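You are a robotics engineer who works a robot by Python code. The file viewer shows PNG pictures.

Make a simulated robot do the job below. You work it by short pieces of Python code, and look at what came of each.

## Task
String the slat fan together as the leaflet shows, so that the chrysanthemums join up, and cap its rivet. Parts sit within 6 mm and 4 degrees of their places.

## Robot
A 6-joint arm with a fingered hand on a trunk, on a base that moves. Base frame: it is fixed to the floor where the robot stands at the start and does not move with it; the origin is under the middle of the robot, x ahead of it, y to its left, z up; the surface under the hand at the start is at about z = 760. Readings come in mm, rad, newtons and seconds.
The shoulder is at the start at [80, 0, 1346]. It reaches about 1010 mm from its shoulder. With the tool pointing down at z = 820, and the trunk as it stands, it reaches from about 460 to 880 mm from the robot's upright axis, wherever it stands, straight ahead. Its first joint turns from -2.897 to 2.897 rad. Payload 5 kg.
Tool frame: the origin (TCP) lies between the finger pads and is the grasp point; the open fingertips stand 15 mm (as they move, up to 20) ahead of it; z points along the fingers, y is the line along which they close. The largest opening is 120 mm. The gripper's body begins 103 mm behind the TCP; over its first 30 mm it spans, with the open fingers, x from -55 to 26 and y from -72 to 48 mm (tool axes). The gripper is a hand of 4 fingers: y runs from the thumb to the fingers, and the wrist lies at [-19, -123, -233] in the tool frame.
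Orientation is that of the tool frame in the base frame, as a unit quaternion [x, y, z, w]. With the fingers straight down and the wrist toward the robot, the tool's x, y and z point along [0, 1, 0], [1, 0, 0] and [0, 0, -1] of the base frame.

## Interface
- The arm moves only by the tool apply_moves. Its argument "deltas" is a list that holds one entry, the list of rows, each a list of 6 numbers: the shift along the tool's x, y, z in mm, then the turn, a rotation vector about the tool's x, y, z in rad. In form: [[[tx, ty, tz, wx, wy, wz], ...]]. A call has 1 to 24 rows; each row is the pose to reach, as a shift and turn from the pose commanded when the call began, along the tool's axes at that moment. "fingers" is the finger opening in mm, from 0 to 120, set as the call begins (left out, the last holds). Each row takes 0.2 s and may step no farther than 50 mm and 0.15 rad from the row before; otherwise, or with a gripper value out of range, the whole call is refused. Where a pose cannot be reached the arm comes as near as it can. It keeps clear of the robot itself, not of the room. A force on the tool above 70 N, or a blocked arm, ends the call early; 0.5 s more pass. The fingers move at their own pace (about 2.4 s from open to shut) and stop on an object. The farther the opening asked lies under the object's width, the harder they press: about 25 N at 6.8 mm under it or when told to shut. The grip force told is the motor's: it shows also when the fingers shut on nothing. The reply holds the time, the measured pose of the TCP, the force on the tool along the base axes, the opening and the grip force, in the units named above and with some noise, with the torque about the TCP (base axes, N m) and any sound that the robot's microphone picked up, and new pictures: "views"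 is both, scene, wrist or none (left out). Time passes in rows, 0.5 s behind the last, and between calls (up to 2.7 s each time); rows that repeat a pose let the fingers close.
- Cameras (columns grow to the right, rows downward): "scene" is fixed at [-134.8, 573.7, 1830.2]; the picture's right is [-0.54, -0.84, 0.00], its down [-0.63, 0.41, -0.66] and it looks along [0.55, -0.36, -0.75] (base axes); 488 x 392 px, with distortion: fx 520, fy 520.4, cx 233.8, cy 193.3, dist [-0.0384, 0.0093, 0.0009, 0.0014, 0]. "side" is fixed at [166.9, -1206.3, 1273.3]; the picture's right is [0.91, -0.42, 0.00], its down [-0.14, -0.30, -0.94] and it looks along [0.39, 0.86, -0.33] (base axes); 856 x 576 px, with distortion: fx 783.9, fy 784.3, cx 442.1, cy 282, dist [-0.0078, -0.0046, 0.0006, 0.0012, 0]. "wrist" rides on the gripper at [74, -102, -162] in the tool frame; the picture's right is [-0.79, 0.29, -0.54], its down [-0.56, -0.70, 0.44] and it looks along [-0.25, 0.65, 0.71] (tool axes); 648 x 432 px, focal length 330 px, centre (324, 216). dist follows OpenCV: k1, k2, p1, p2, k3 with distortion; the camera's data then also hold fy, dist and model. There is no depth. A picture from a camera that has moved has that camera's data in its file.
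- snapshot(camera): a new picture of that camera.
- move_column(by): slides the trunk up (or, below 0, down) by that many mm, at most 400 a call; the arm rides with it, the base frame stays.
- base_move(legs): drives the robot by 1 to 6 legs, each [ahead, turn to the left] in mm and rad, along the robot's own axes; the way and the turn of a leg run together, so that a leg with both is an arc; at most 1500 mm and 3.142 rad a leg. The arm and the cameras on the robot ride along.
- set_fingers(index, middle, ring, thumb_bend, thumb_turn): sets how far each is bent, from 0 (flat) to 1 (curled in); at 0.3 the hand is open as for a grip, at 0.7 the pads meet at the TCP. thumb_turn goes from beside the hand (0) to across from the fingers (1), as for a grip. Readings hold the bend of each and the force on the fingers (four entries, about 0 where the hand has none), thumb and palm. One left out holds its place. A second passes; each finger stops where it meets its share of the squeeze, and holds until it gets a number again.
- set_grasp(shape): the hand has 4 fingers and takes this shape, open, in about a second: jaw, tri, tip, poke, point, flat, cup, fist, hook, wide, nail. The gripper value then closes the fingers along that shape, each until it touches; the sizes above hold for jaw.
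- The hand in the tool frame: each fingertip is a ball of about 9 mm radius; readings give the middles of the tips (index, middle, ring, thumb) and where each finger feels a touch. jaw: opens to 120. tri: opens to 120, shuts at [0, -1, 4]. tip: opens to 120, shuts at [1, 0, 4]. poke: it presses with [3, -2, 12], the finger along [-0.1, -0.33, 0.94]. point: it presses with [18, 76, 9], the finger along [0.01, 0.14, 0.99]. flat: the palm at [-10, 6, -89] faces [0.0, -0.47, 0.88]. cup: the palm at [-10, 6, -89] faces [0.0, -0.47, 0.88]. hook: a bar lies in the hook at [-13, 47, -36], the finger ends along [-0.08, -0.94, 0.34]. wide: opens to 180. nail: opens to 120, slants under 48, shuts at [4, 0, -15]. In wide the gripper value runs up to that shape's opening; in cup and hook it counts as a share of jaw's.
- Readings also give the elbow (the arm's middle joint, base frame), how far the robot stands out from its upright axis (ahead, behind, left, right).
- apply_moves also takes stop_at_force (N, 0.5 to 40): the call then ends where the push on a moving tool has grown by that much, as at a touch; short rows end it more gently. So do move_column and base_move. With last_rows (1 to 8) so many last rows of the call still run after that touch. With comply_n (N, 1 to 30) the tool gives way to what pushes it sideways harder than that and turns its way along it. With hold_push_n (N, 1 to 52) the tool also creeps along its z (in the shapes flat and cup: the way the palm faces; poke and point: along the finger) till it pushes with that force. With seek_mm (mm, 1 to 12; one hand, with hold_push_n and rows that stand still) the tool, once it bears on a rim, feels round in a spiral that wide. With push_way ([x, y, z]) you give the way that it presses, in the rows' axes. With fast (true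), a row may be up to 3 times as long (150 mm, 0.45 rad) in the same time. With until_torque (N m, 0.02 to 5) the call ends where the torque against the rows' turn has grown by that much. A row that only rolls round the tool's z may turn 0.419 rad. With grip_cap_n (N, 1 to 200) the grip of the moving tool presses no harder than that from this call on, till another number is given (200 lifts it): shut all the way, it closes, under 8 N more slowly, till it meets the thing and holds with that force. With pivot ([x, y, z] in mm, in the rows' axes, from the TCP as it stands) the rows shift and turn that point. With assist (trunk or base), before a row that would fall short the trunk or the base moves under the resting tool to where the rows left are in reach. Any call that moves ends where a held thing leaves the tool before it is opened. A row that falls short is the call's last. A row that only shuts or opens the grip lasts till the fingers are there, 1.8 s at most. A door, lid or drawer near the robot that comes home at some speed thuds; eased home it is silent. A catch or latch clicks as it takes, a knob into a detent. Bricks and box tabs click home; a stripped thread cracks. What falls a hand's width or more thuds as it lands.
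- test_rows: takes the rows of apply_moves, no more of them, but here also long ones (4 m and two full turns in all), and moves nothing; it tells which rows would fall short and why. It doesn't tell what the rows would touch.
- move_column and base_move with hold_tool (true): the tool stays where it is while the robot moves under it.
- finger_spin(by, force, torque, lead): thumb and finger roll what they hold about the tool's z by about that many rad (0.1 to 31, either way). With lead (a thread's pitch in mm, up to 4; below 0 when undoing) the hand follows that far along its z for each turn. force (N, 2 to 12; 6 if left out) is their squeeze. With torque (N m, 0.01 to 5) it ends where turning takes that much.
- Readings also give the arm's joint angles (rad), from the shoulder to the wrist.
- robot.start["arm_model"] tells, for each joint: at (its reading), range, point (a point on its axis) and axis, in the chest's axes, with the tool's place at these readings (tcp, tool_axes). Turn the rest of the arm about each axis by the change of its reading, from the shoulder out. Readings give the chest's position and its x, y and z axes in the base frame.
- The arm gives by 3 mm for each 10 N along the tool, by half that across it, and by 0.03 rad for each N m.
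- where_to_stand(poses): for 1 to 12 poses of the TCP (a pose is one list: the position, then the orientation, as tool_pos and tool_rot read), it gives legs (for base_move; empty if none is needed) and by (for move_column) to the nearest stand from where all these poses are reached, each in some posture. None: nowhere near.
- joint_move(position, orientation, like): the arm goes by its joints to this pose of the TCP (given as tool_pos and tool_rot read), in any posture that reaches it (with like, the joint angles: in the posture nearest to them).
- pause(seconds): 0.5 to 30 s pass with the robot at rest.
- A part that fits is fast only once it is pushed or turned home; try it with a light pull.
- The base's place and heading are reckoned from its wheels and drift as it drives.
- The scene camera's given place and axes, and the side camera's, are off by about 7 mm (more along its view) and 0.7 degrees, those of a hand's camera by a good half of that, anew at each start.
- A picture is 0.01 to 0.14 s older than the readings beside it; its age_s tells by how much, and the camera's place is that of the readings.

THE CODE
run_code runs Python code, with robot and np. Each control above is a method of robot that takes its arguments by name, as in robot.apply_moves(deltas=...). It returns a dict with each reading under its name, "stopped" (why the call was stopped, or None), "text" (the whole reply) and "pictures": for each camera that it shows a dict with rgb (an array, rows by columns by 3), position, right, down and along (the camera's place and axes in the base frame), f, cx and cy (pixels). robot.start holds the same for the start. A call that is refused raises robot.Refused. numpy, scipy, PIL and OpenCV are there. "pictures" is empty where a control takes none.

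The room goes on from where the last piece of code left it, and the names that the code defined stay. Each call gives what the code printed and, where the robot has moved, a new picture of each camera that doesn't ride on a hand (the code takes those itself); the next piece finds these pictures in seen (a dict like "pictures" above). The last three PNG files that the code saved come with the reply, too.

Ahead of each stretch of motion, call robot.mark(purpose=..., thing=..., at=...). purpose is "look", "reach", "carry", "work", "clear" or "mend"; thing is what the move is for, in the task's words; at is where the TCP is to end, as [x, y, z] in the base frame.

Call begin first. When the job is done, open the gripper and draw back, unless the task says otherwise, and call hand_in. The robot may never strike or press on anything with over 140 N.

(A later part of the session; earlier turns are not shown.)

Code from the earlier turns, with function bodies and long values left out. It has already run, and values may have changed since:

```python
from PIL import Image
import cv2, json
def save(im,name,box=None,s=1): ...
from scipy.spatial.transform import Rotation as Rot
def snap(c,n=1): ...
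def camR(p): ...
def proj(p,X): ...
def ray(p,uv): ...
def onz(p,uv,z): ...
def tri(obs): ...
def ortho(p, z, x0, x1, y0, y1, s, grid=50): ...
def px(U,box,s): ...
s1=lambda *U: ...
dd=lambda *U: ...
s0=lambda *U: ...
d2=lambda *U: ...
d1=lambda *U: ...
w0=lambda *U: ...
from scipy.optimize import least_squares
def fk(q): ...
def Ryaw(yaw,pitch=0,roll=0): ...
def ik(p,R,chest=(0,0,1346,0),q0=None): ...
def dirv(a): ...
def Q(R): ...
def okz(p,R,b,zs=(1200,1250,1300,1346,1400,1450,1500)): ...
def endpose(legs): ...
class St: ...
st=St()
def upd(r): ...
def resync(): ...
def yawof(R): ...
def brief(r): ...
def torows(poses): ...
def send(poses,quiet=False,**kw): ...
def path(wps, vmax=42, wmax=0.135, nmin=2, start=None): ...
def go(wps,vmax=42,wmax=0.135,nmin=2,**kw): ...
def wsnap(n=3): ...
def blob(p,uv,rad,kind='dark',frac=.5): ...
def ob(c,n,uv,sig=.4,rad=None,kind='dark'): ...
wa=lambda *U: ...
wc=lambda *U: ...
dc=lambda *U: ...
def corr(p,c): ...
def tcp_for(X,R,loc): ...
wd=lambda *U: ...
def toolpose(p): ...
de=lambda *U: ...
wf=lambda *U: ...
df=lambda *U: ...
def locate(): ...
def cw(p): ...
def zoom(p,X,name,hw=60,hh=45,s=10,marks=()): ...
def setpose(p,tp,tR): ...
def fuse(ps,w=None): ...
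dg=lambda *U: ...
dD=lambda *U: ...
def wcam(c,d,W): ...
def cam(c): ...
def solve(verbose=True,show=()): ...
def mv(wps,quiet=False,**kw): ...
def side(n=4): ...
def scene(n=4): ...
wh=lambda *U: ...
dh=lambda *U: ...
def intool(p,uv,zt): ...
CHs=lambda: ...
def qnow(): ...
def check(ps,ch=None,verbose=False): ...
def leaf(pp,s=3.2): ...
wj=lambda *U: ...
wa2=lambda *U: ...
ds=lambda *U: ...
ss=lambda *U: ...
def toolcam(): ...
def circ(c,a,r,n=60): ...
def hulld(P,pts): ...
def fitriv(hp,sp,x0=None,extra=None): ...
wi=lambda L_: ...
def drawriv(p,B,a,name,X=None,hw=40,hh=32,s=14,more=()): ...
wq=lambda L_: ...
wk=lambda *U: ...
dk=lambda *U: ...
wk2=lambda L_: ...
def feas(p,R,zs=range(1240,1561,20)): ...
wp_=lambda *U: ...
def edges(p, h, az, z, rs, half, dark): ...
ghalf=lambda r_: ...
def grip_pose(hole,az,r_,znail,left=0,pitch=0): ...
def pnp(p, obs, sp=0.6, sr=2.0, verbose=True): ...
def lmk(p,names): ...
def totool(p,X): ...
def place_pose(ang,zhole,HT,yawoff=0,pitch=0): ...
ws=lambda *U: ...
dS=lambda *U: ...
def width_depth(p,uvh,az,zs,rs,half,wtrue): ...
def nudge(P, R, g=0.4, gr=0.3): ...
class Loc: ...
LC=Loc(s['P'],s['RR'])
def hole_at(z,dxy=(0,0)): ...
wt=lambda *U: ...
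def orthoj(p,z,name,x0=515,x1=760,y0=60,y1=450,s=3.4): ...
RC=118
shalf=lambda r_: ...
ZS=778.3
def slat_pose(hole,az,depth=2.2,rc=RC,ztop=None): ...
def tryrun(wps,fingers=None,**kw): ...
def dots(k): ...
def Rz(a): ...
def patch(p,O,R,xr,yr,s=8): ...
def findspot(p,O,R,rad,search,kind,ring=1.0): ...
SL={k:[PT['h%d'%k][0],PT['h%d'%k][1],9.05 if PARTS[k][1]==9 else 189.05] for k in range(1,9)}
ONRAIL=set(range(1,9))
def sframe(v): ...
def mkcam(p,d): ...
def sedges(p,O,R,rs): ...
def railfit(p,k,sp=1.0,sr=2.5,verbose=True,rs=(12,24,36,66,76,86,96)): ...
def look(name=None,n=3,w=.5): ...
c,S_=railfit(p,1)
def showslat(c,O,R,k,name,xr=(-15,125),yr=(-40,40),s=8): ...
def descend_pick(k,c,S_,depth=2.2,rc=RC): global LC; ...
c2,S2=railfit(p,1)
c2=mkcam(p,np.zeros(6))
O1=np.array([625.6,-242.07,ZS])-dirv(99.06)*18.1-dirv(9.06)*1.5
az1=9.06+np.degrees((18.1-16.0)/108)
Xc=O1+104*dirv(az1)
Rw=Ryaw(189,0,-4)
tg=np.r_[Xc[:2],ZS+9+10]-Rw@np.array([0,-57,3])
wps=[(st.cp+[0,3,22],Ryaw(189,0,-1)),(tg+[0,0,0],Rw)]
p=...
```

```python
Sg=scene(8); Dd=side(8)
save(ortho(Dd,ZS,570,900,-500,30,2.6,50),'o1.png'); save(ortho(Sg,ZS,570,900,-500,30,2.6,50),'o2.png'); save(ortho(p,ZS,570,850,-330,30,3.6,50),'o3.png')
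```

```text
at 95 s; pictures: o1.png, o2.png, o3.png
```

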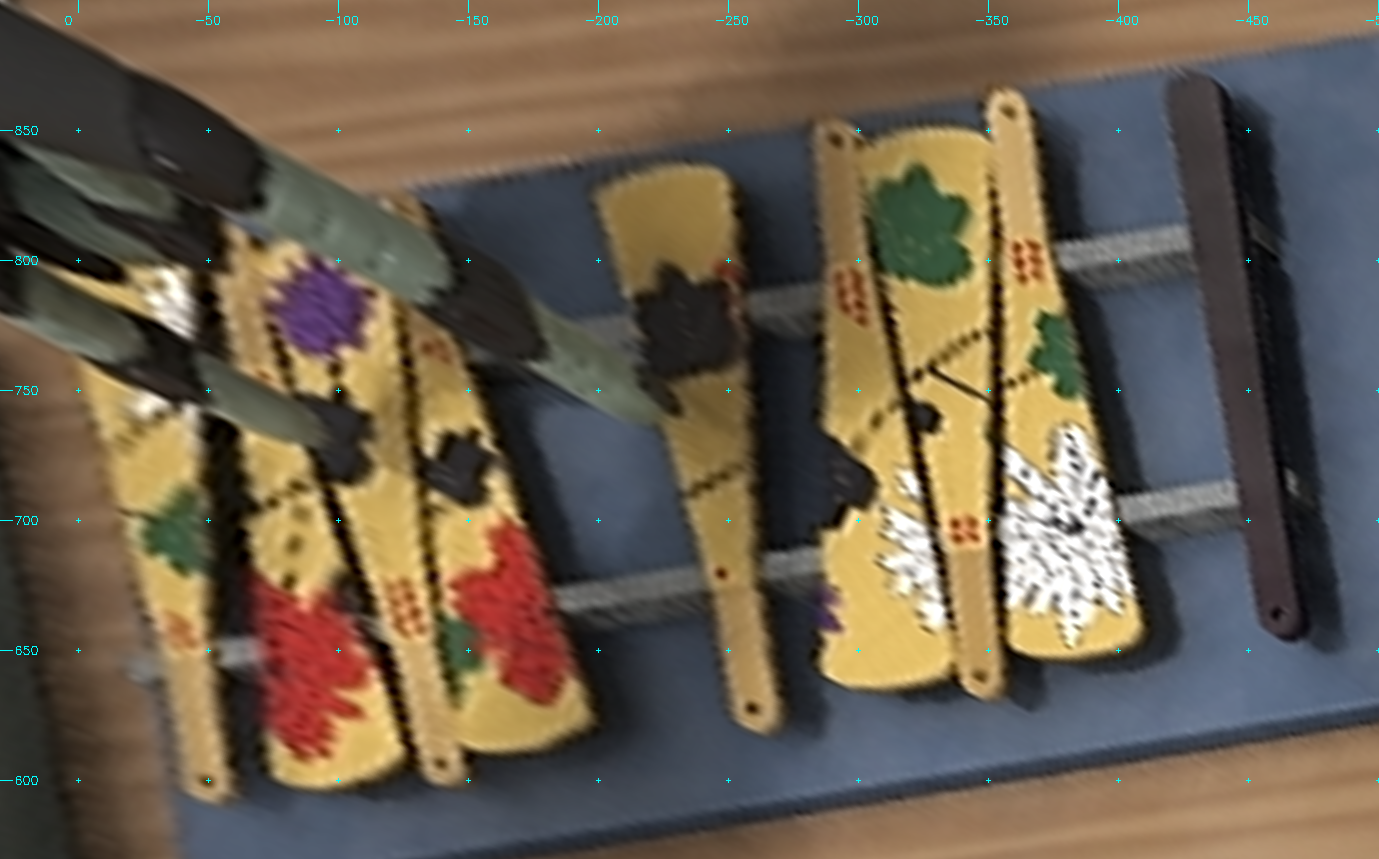

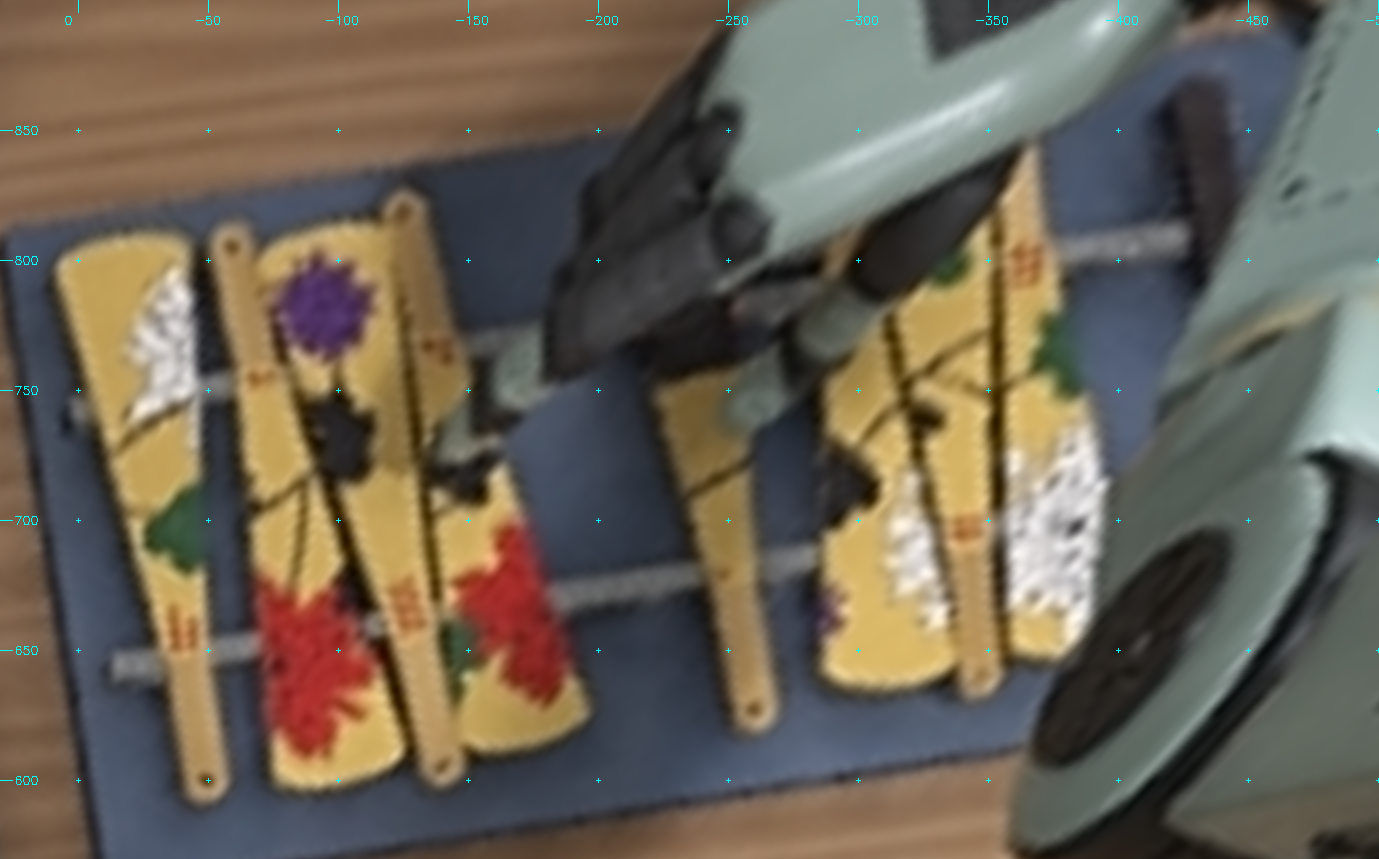

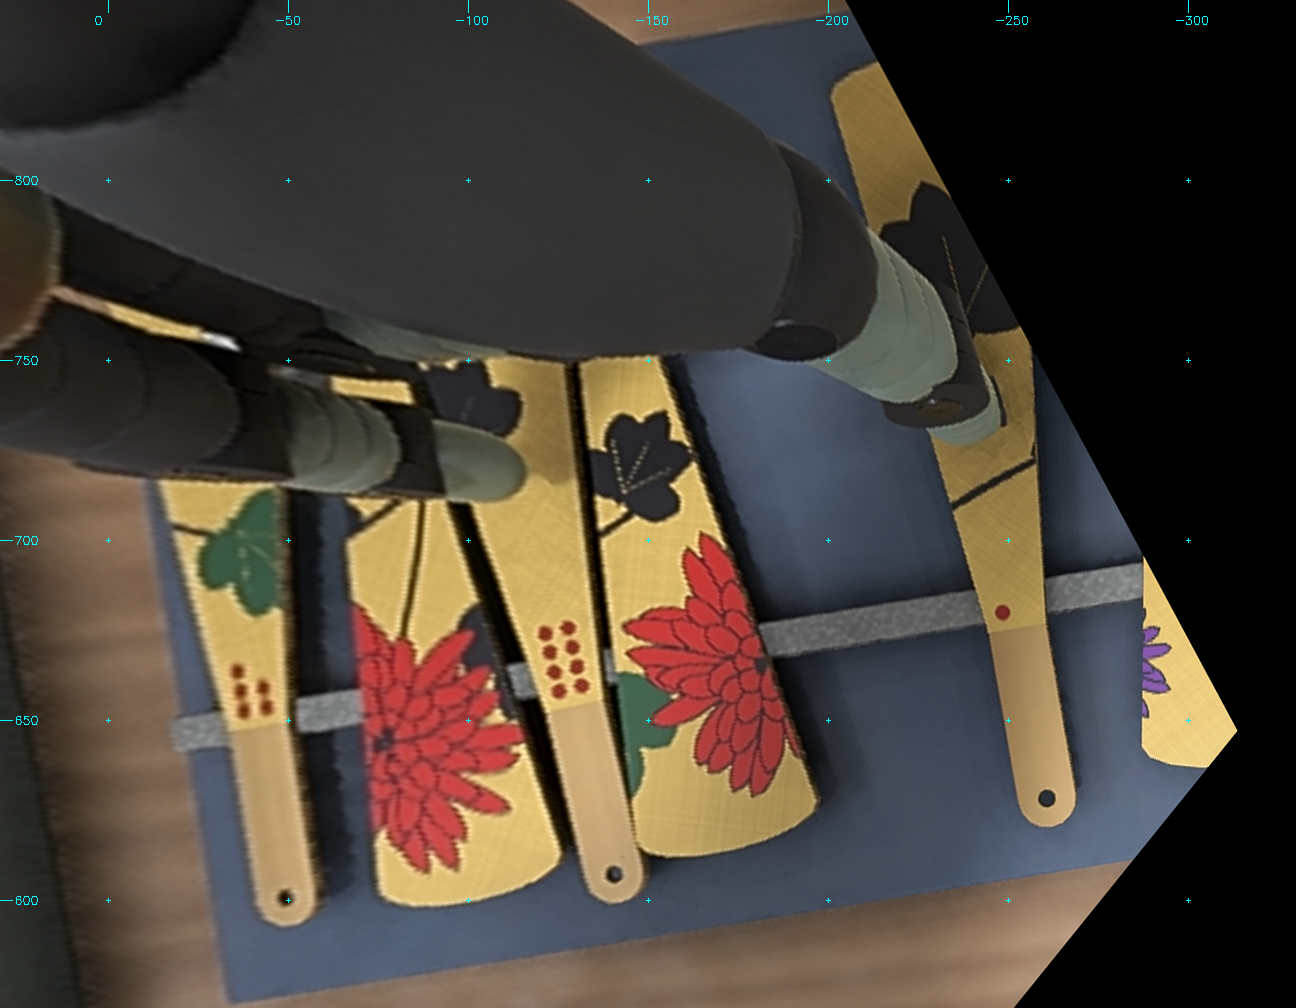

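```python
SL.update({2:[805.8,-58.8,191.2],8:[607.2,-140.5,13.2],3:[818.8,-125,193.2],1:[628.4,-260.7,10.2],7:[846.9,-291.5,185.6],4:[640.4,-346.5,5.6],6:[858,-357.7,187.]})
SS={k:np.array([2,2,1.]) for k in SL}; SS[5]=np.array([.5,.5,.15])
def railfit(p,k,sp=.8,sr=2.5,verbose=True,rs=(12,24,36,66,76,86,96),keep=False):
    c=mkcam(p,np.zeros(6)); ks=sorted(ONRAIL); S_={j:np.array(SL[j],float) for j in ks}
    for it in range(4):
        obs=[]
        for j in ks:
            O,R=sframe(S_[j])
            if np.linalg.norm(O-c['position'])<350:
                f=findspot(c,O,R,2.3,4.5 if it==0 else 1.5,'dark',2)
                if f: obs.append((j,np.zeros(3),f[0],.25))
            if it>0:
                for d in dots(j):
                    if np.linalg.norm(O+R@d-c['position'])<310:
                        f=findspot(c,O+R@d,R,2.0,2.2,'red',1.0)
                        if f: obs.append((j,d,f[0],.2))
        E=sedges(c,*sframe(S_[k]),rs) if it>1 else []
        js=sorted({o[0] for o in obs}|{k})
        def f(x):
            cc=mkcam(p,x[:6]); res=[x[:3]/sp,x[3:6]/sr]; F={}
            for i,j in enumerate(js): v=x[6+3*i:9+3*i]; res.append((v-SL[j])/SS[j]); F[j]=sframe(v)
            for j,d,uv,s in obs: res.append((proj(cc,F[j][0]+F[j][1]@d)-uv)/s)
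            for r_,sg,uv in E:
                q=F[k][1].T@(onz(cc,uv,ZS)-F[k][0]); res.append([(q[1]-sg*shalf(q[0]))/.3])
            return np.concatenate(res)
        s=least_squares(f,np.r_[np.zeros(6),np.concatenate([SL[j] for j in js])],loss='soft_l1',f_scale=2)
        c=mkcam(p,s.x[:6])
        for i,j in enumerate(js): S_[j]=s.x[6+3*i:9+3*i]
    sd=np.sqrt(np.diag(np.linalg.inv(s.jac.T@s.jac)))
    if verbose: print('railfit d',s.x[:6].round(2),'sd',sd[:3].round(2),'cost %.1f'%s.cost,'obs',{j:sum(o[0]==j for o in obs) for j in js},'edges',len(E),'slat',S_[k].round(2),(S_[k]-SL[k]).round(2),'P-cmd',(c['P']-st.cp).round(1),np.degrees(Rot.from_matrix(c['RR']@st.cR.T).as_rotvec()).round(2))
    if keep:
        for i,j in enumerate(js): SL[j]=list(S_[j]); SS[j]=np.maximum(sd[6+3*i:9+3*i],[.4,.4,.15])
    return c,S_
p=look(); c,S_=railfit(p,1,rs=(12,24,36,66,76),keep=True)
def outline(v):
    O,R=sframe(v); P_=[(r_,shalf(r_)) for r_ in (0,48,202)]+[(208,15),(210,0),(208,-15)]+[(r_,-shalf(r_)) for r_ in (202,48,0)]+[(-5.7,-5.7),(-8,0),(-5.7,5.7)]
    return np.array([O+R@np.array([x,y,0]) for x,y in P_])
def railmap(pp,name,s=2.6):
    im=ortho(pp,ZS,570,900,-500,30,s,50)
    for k in ONRAIL: cv2.polylines(im,[np.array([[(30-X[1])*s,(900-X[0])*s] for X in outline(SL[k])]).round().astype(np.int32)],True,(0,255,255),1)
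    Image.fromarray(im).save(name)
railmap(Sg,'o1.png'); railmap(c,'o2.png')
```

```text
railfit d [-0.81  0.81 -1.21  2.15  0.11  0.38] sd [0.53 0.67 0.37] cost 7.1 obs {1: 2, 5: 1, 8: 9} edges 10 slat [ 627.88 -260.24    9.9 ] [-0.52  0.46 -0.3 ] P-cmd [ 0.3  0.2 -1.7] [-0.04  0.06 -0.03]
at 95 s; pictures: o1.png, o2.png
```

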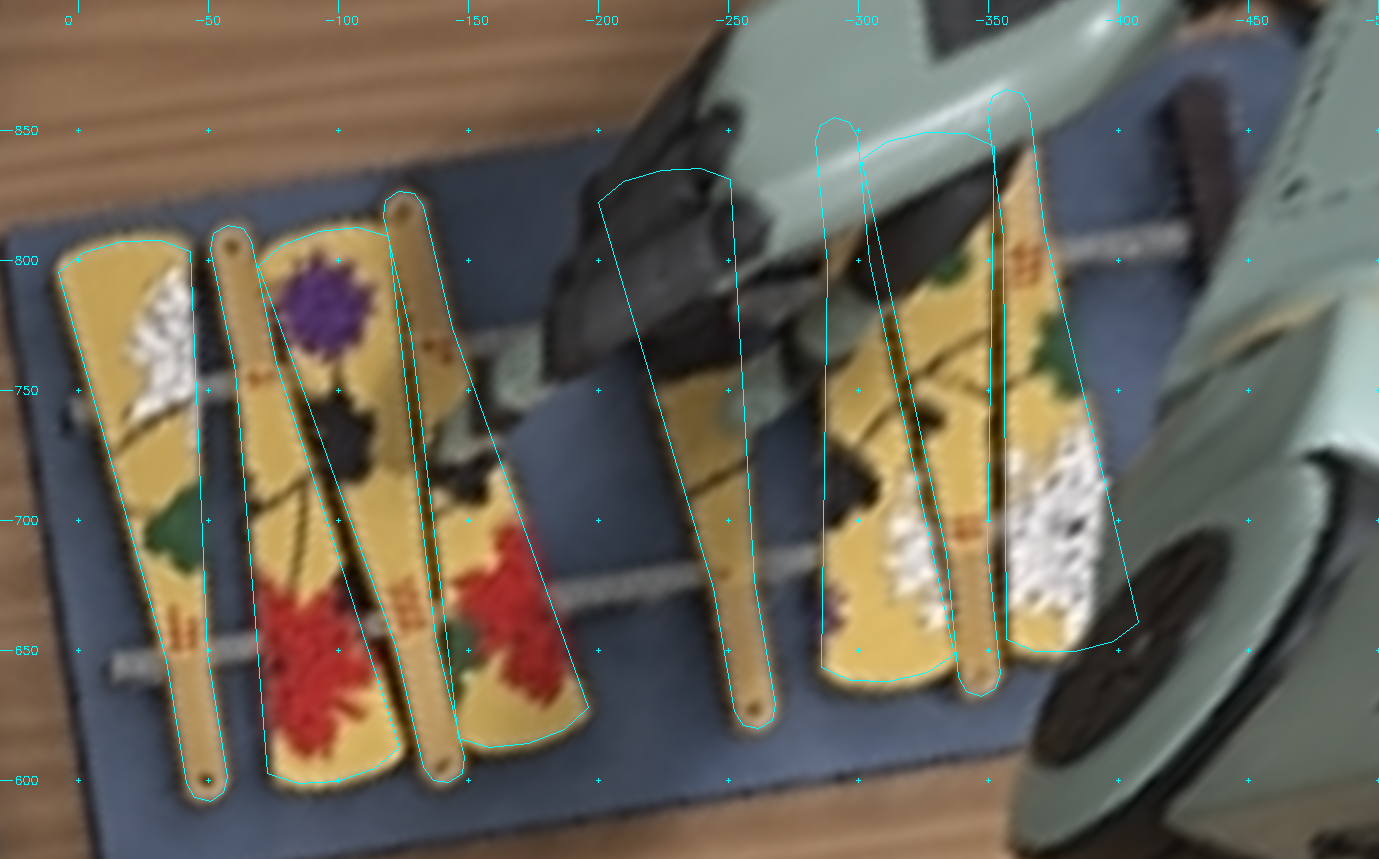

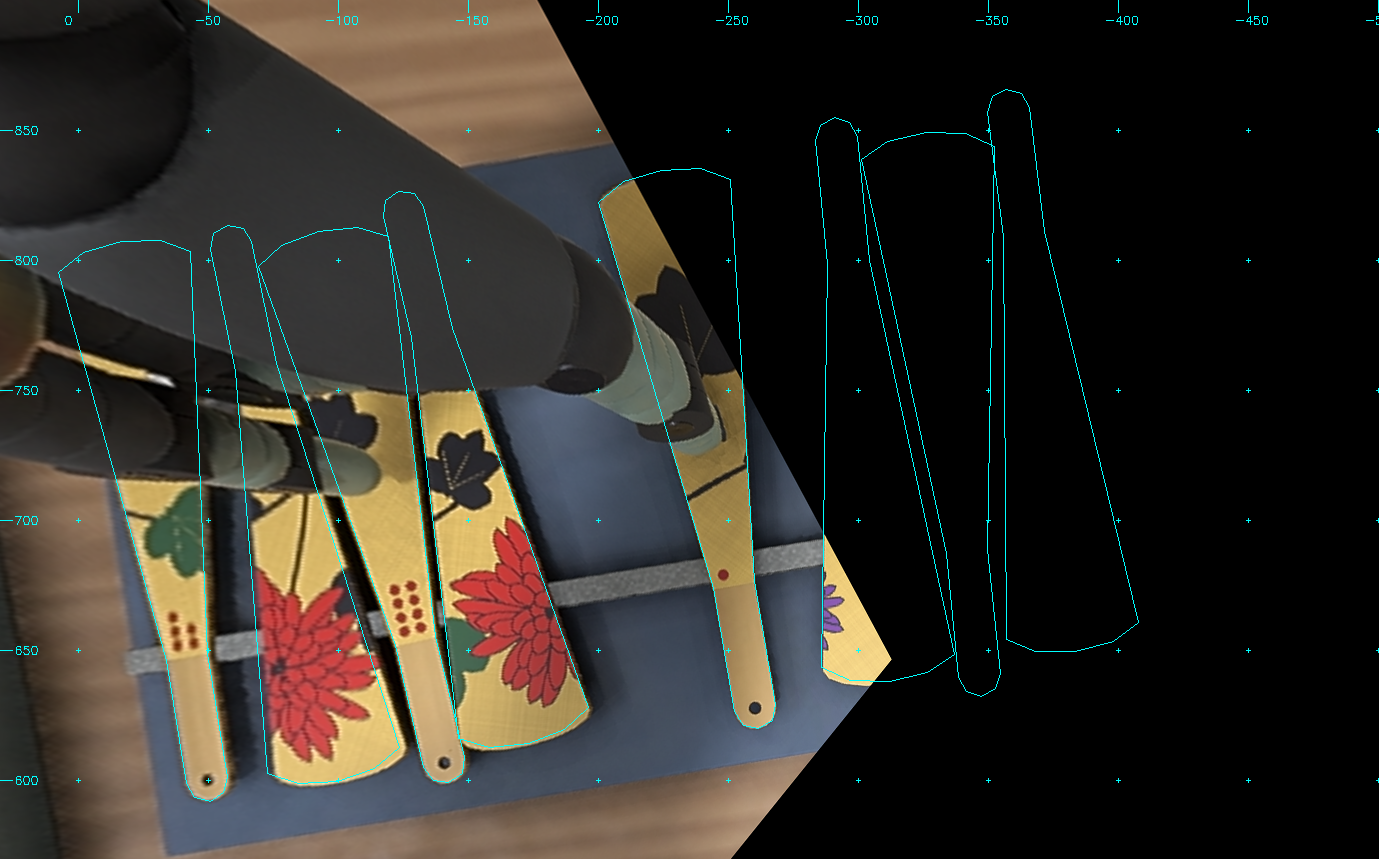

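```python
nudge(c['P'],c['RR'],.7,.5); LC=Loc(c['P'],c['RR'])
TH=np.array([-0.1,-57.7,4.0]); Rw=Ryaw(189,0,-4)
def thumb_at(X,h): return LC(np.r_[X[:2],ZS+9.4+h]-Rw@TH,Rw)
X3=sframe(SL[3])[0]+105*dirv(SL[3][2])
robot.mark(purpose='mend',thing='slat 3',at=thumb_at(X3,-1)[0].tolist())
wps=[thumb_at(X3+10*dirv(-81),8),thumb_at(X3,3)]
ps=path(wps,vmax=25)+[thumb_at(X3,.5),thumb_at(X3,-1.2),thumb_at(X3,-1.2)]; check(ps)
send(ps); print(st.r['fingertips'])
```

```text
max err 0.0 qmin [ 0.09  0.28  1.29  0.68 -1.94 -1.89] qmax [ 0.25  0.36  1.41  0.71 -1.85 -1.74]
t 96.8 pos [708.6, -93.9, 796.6] yaw -171.05 z-axis [-0.0076  0.0716 -0.9974] F [-0.7, 0.4, -0.4] w 97.0 gf 0.2 ff [0.0, 0.0, 0.0, 0.0, 0.1, 0.0] stop None chestz 1404.8 q [0.093, 0.279, 0.0, 1.391, 0.705, -1.855, -1.752]
    joints allow a turn about the tool's z of: [3.491, -0.349]
[[-0.3, 55.6, 4.3], [-11.4, -4.1, -55.3], [-32.2, -7.7, -65.2], [-0.1, -57.7, 4.0]]
at 97 s; pictures: scene, side
```

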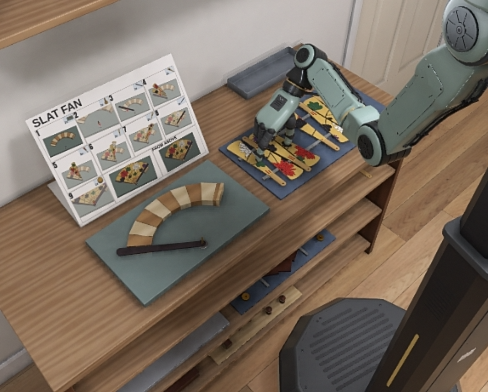

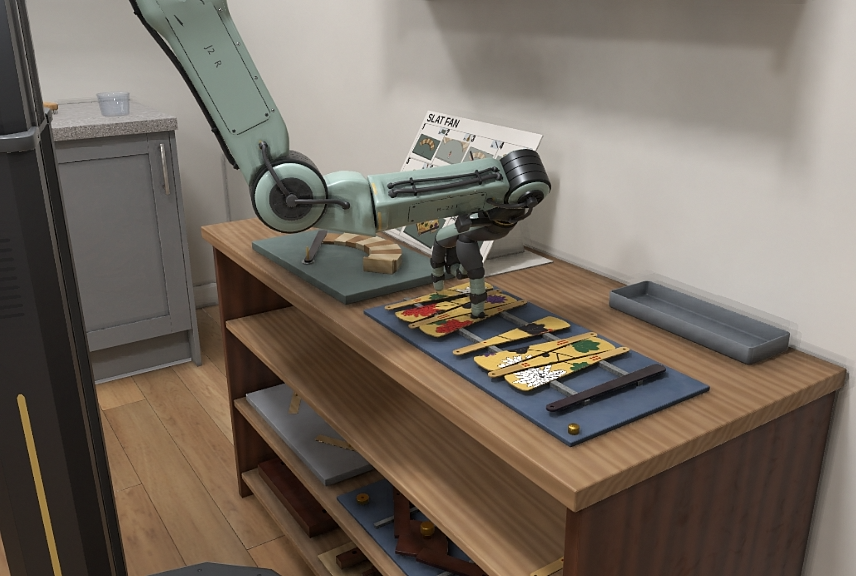

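```python
p=look(); c,S_=railfit(p,8,rs=(12,24,36)); print('thumb ball centre above slat top',(c['P']+c['RR']@TH)[2]-ZS)
send([thumb_at(X3,-2.4),thumb_at(X3,-3),thumb_at(X3,-3)]); print(st.r['fingertips'])
p=look(); c,S_=railfit(p,8,rs=(12,24,36)); print('thumb ball centre above slat top',(c['P']+c['RR']@TH)[2]-ZS,'slat top in tool z at thumb',totool(c,np.r_[X3[:2],ZS]))
```

```text
railfit d [-0.17  0.7  -0.79  0.33 -0.9  -0.09] sd [0.33 0.43 0.3 ] cost 8.3 obs {3: 3, 5: 6, 8: 9} edges 5 slat [ 606.74 -140.45   13.3 ] [-0.16  0.2  -0.01] P-cmd [ 0.4  0.5 -0.1] [ 0.08 -0.16 -0.02]
thumb ball centre above slat top 8.525259666881539
t 97.6 pos [708.7, -94.1, 796.2] yaw -171.05 z-axis [-0.007   0.0636 -0.9979] F [-0.9, 0.0, 1.1] w 97.0 gf 0.1 ff [0.1, 0.0, 0.0, 0.1, 2.4, 0.0] stop None chestz 1405.6 q [0.091, 0.279, 0.0, 1.391, 0.702, -1.854, -1.752]
    touch: [-, -, -, [5.0, -65.6, 13.2]]
    joints allow a turn about the tool's z of: [3.491, -0.349]
[[-0.3, 55.6, 4.3], [-11.4, -4.1, -55.3], [-32.2, -7.7, -65.2], [-0.1, -57.7, 4.0]]
railfit d [-0.74  0.71 -1.02  0.88 -1.12  0.21] sd [0.34 0.44 0.31] cost 9.6 obs {3: 3, 5: 6, 8: 9} edges 5 slat [ 606.81 -140.38   13.27] [-0.08  0.27 -0.04] P-cmd [0.6 0.4 0.8] [-0.21 -0.22 -0.05]
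thumb ball centre above slat top 7.893943259291063 slat top in tool z at thumb [  0.43931884 -58.49425235  11.8567065 ]
at 98 s; pictures: scene, side
```

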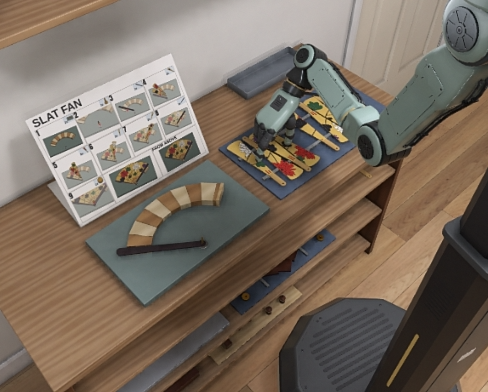

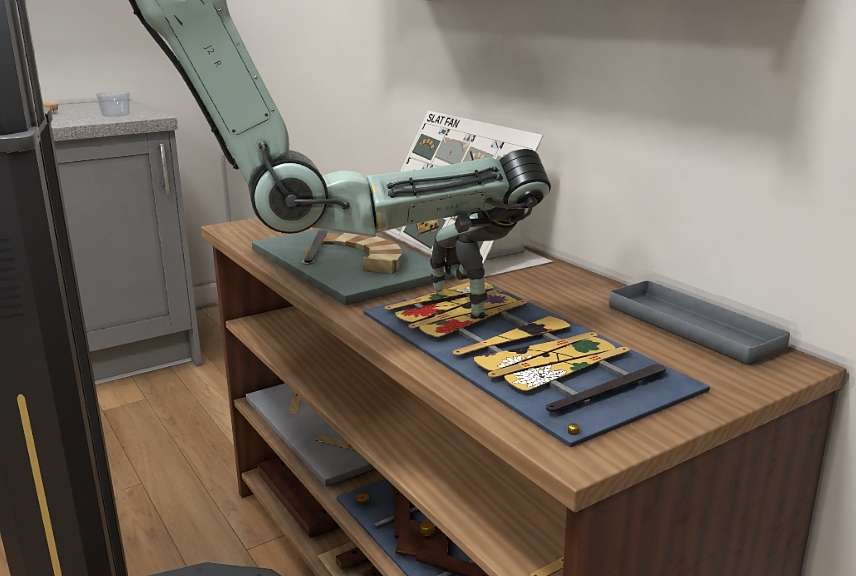

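```python
import inspect
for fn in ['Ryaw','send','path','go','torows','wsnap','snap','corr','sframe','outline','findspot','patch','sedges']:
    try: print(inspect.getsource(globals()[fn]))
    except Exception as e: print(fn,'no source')
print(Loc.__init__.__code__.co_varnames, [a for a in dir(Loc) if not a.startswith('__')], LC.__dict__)
pw=look(); pd_=side(); ps_=scene()
save(pw['rgb'],'w.png',None,2); railmap(ps_,'rm.png'); save(pd_['rgb'],'d.png',None,1.5)
```

```text
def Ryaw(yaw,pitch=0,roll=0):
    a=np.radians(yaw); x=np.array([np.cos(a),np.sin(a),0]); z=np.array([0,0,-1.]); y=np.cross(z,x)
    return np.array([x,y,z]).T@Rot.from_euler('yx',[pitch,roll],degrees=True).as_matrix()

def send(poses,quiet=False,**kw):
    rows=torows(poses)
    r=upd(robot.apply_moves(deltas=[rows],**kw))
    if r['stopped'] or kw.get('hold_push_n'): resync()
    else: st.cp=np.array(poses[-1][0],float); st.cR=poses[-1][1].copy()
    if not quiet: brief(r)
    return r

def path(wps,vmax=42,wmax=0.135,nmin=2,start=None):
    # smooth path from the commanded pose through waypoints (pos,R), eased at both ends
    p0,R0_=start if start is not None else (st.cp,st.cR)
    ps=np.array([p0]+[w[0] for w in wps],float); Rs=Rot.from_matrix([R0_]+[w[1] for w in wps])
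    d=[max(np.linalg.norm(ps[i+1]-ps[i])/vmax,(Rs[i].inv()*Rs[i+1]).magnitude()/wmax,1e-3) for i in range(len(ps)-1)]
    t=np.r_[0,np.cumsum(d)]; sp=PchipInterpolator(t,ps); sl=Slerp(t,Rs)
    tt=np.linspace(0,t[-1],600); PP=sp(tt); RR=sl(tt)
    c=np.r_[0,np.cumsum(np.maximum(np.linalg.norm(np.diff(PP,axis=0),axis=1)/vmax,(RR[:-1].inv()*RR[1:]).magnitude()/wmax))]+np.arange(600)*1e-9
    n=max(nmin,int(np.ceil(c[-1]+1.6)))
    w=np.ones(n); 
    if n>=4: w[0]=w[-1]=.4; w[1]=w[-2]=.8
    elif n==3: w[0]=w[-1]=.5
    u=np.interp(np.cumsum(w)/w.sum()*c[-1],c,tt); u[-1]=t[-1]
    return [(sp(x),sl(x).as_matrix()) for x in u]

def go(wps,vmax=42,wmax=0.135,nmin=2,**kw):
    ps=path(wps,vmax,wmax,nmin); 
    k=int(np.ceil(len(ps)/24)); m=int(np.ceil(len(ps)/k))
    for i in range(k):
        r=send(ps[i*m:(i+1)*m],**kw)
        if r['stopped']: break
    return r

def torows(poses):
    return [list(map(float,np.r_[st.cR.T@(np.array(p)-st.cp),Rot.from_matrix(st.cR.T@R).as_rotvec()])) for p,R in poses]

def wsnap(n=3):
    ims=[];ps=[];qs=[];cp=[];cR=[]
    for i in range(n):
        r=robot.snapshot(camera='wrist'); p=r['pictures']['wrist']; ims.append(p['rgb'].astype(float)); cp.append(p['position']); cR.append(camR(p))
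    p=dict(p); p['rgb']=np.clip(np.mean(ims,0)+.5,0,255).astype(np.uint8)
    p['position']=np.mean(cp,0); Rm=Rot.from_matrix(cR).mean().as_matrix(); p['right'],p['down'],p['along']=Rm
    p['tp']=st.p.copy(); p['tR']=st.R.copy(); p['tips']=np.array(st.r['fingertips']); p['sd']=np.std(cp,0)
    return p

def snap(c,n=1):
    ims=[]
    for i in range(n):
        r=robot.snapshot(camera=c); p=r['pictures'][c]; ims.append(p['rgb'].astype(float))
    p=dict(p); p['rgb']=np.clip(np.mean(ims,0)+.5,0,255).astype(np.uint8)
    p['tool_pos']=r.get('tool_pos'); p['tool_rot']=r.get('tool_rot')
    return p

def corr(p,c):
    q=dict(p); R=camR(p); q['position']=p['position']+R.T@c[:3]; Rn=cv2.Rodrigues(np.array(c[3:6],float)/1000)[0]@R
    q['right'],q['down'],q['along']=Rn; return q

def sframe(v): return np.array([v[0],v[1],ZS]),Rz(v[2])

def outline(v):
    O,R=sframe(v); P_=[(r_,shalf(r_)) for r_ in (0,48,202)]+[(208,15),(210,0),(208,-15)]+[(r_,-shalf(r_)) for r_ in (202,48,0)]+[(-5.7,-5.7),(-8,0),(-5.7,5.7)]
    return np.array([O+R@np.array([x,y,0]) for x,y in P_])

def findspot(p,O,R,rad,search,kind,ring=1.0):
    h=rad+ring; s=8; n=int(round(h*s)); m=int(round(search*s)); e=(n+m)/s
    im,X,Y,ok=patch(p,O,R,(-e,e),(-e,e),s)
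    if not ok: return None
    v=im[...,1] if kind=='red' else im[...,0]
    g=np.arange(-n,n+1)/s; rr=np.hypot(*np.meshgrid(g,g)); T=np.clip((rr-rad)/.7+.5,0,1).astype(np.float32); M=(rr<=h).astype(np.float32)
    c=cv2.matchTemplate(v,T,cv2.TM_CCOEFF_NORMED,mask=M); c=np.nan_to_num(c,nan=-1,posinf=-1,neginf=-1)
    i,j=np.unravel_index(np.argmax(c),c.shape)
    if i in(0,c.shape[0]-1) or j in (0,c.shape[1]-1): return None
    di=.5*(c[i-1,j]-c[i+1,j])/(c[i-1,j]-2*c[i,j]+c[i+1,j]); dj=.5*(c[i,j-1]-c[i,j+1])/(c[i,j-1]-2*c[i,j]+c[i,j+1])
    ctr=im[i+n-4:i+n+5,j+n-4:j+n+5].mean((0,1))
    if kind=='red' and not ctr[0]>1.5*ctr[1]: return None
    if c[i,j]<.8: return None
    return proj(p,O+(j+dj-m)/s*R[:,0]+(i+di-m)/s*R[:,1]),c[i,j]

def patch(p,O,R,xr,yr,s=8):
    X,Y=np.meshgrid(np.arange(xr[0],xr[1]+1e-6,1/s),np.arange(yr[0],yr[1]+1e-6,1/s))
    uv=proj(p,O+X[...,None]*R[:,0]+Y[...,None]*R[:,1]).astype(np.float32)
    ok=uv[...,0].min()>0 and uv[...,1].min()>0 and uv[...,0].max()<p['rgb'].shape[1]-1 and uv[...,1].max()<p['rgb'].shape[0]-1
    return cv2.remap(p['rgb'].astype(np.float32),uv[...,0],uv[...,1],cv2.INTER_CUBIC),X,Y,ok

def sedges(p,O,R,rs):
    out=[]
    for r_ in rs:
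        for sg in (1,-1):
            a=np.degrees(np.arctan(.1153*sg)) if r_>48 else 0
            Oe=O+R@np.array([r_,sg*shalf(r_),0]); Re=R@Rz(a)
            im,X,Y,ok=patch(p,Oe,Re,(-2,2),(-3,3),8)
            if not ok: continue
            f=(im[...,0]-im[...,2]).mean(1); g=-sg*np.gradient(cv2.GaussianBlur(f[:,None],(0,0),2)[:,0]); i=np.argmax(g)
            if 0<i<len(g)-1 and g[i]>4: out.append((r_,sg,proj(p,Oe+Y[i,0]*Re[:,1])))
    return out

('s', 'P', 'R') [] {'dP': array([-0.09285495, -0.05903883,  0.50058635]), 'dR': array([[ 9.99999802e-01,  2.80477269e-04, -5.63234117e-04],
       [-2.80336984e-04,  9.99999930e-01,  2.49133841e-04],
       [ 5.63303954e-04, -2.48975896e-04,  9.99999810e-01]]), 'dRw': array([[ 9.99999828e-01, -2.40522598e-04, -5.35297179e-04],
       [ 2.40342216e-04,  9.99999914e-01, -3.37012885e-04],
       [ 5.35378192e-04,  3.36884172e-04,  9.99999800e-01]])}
at 98 s; pictures: w.png, rm.png, d.png
```

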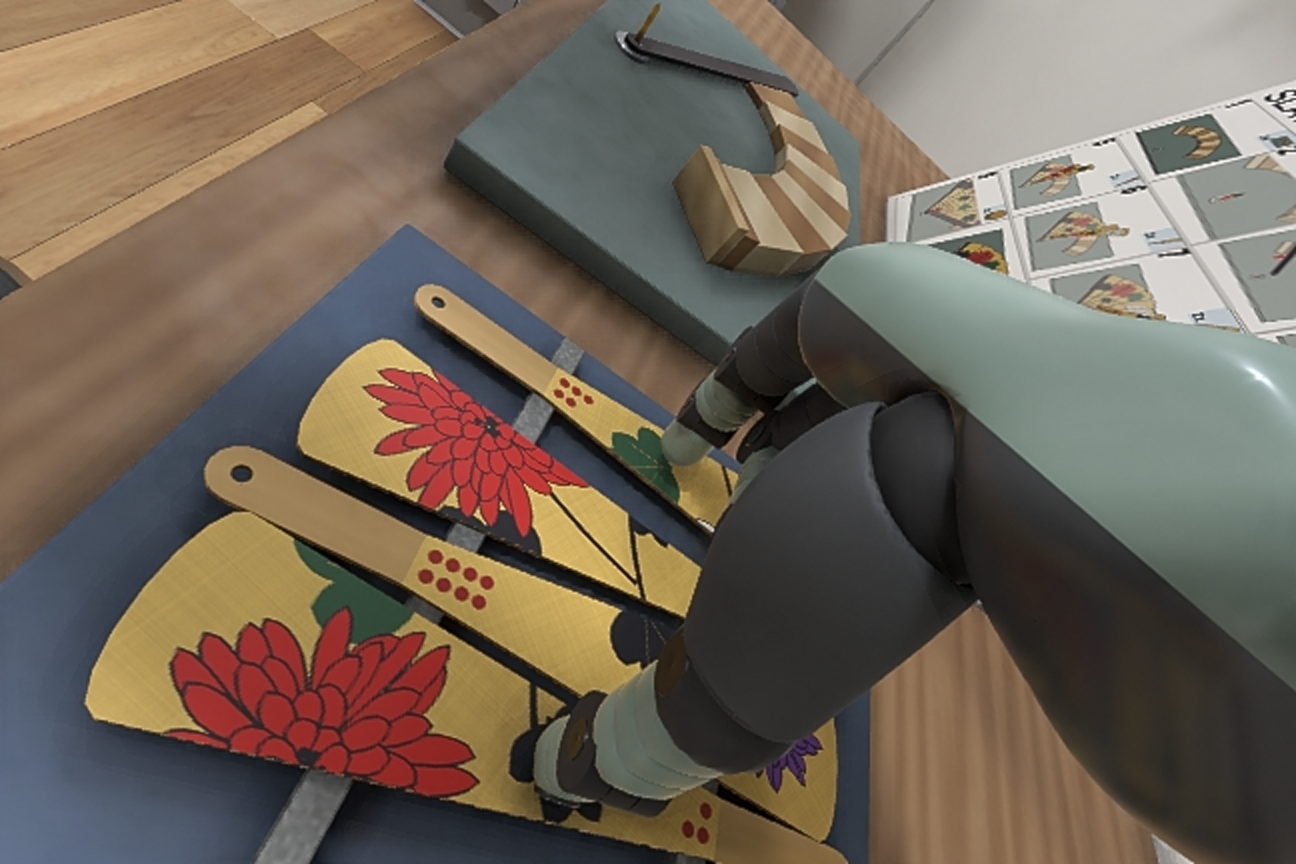

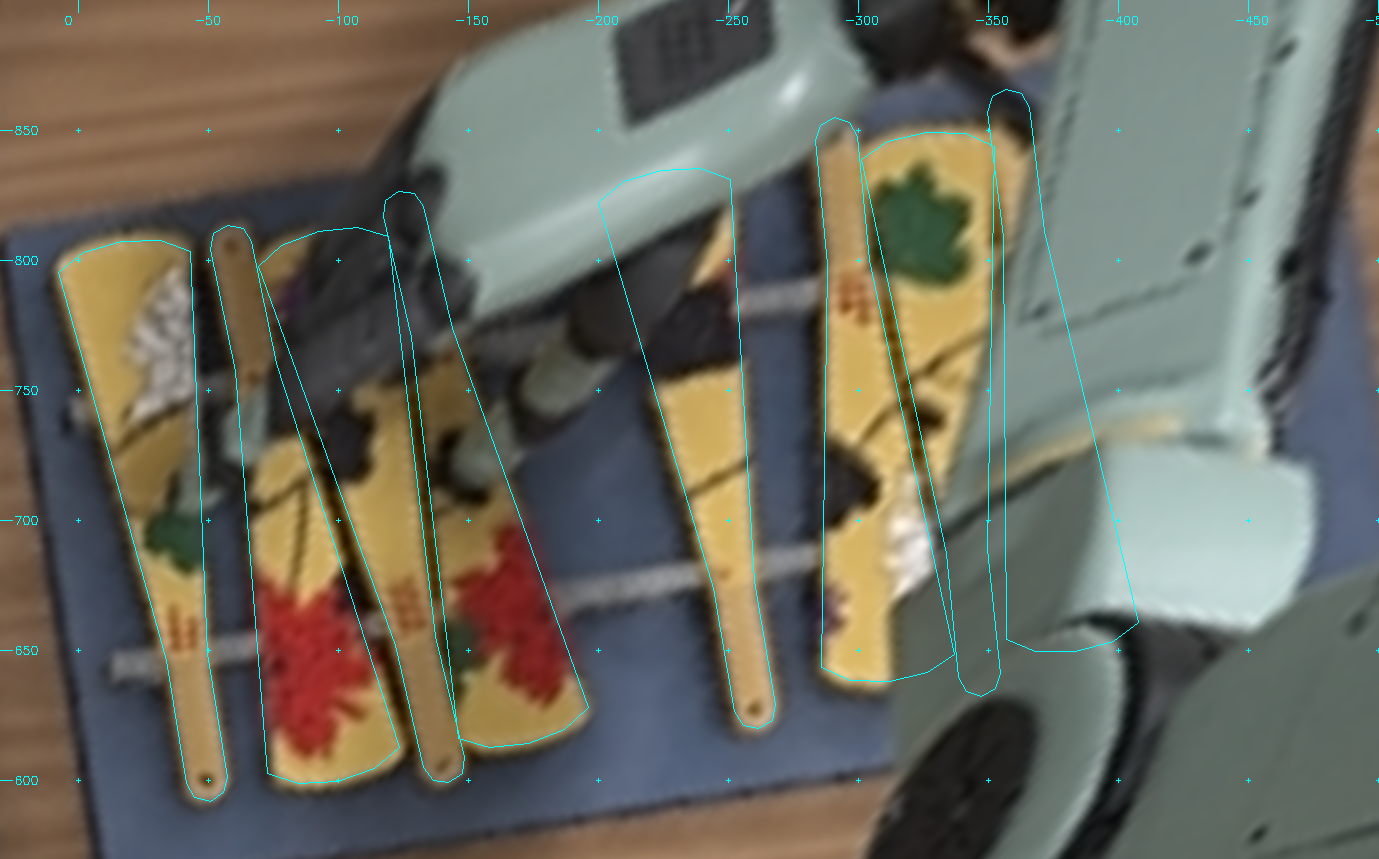

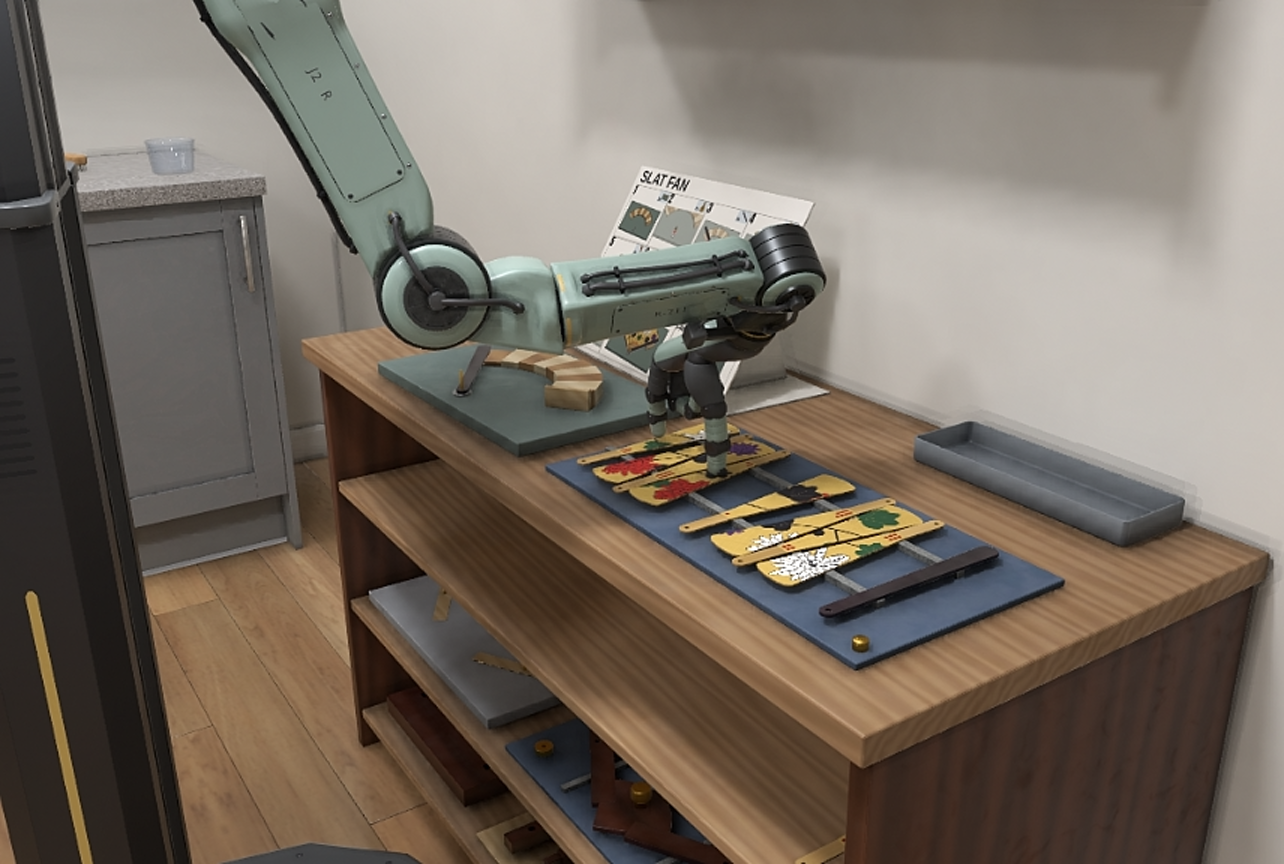

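```python
u=dirv(-81)
P0=st.cp.copy(); R0=st.cR.copy()
robot.mark(purpose='work',thing='slat 3 (slide aside on the rails)',at=(P0+37*u).tolist())
r=send([(P0+d*u,R0) for d in (2,6,10)])
pw2=look(); 
save(np.hstack([pw['rgb'][200:432,0:450],pw2['rgb'][200:432,0:450]]),'w.png',None,2)
railmap(scene(),'rm.png')
```

```text
t 98.7 pos [708.9, -102.7, 795.6] yaw -170.94 z-axis [-0.0071  0.0636 -0.9979] F [-0.2, 1.2, 2.9] w 97.2 gf 0.0 ff [0.0, 0.0, 0.0, 0.0, 2.1, 0.0] stop None chestz 1405.5 q [0.108, 0.286, 0.0, 1.382, 0.698, -1.862, -1.768]
    touch: [-, -, -, [4.1, -64.9, 13.8]]
    joints allow a turn about the tool's z of: [3.491, -0.349]
at 99 s; pictures: scene, side, w.png, rm.png
```

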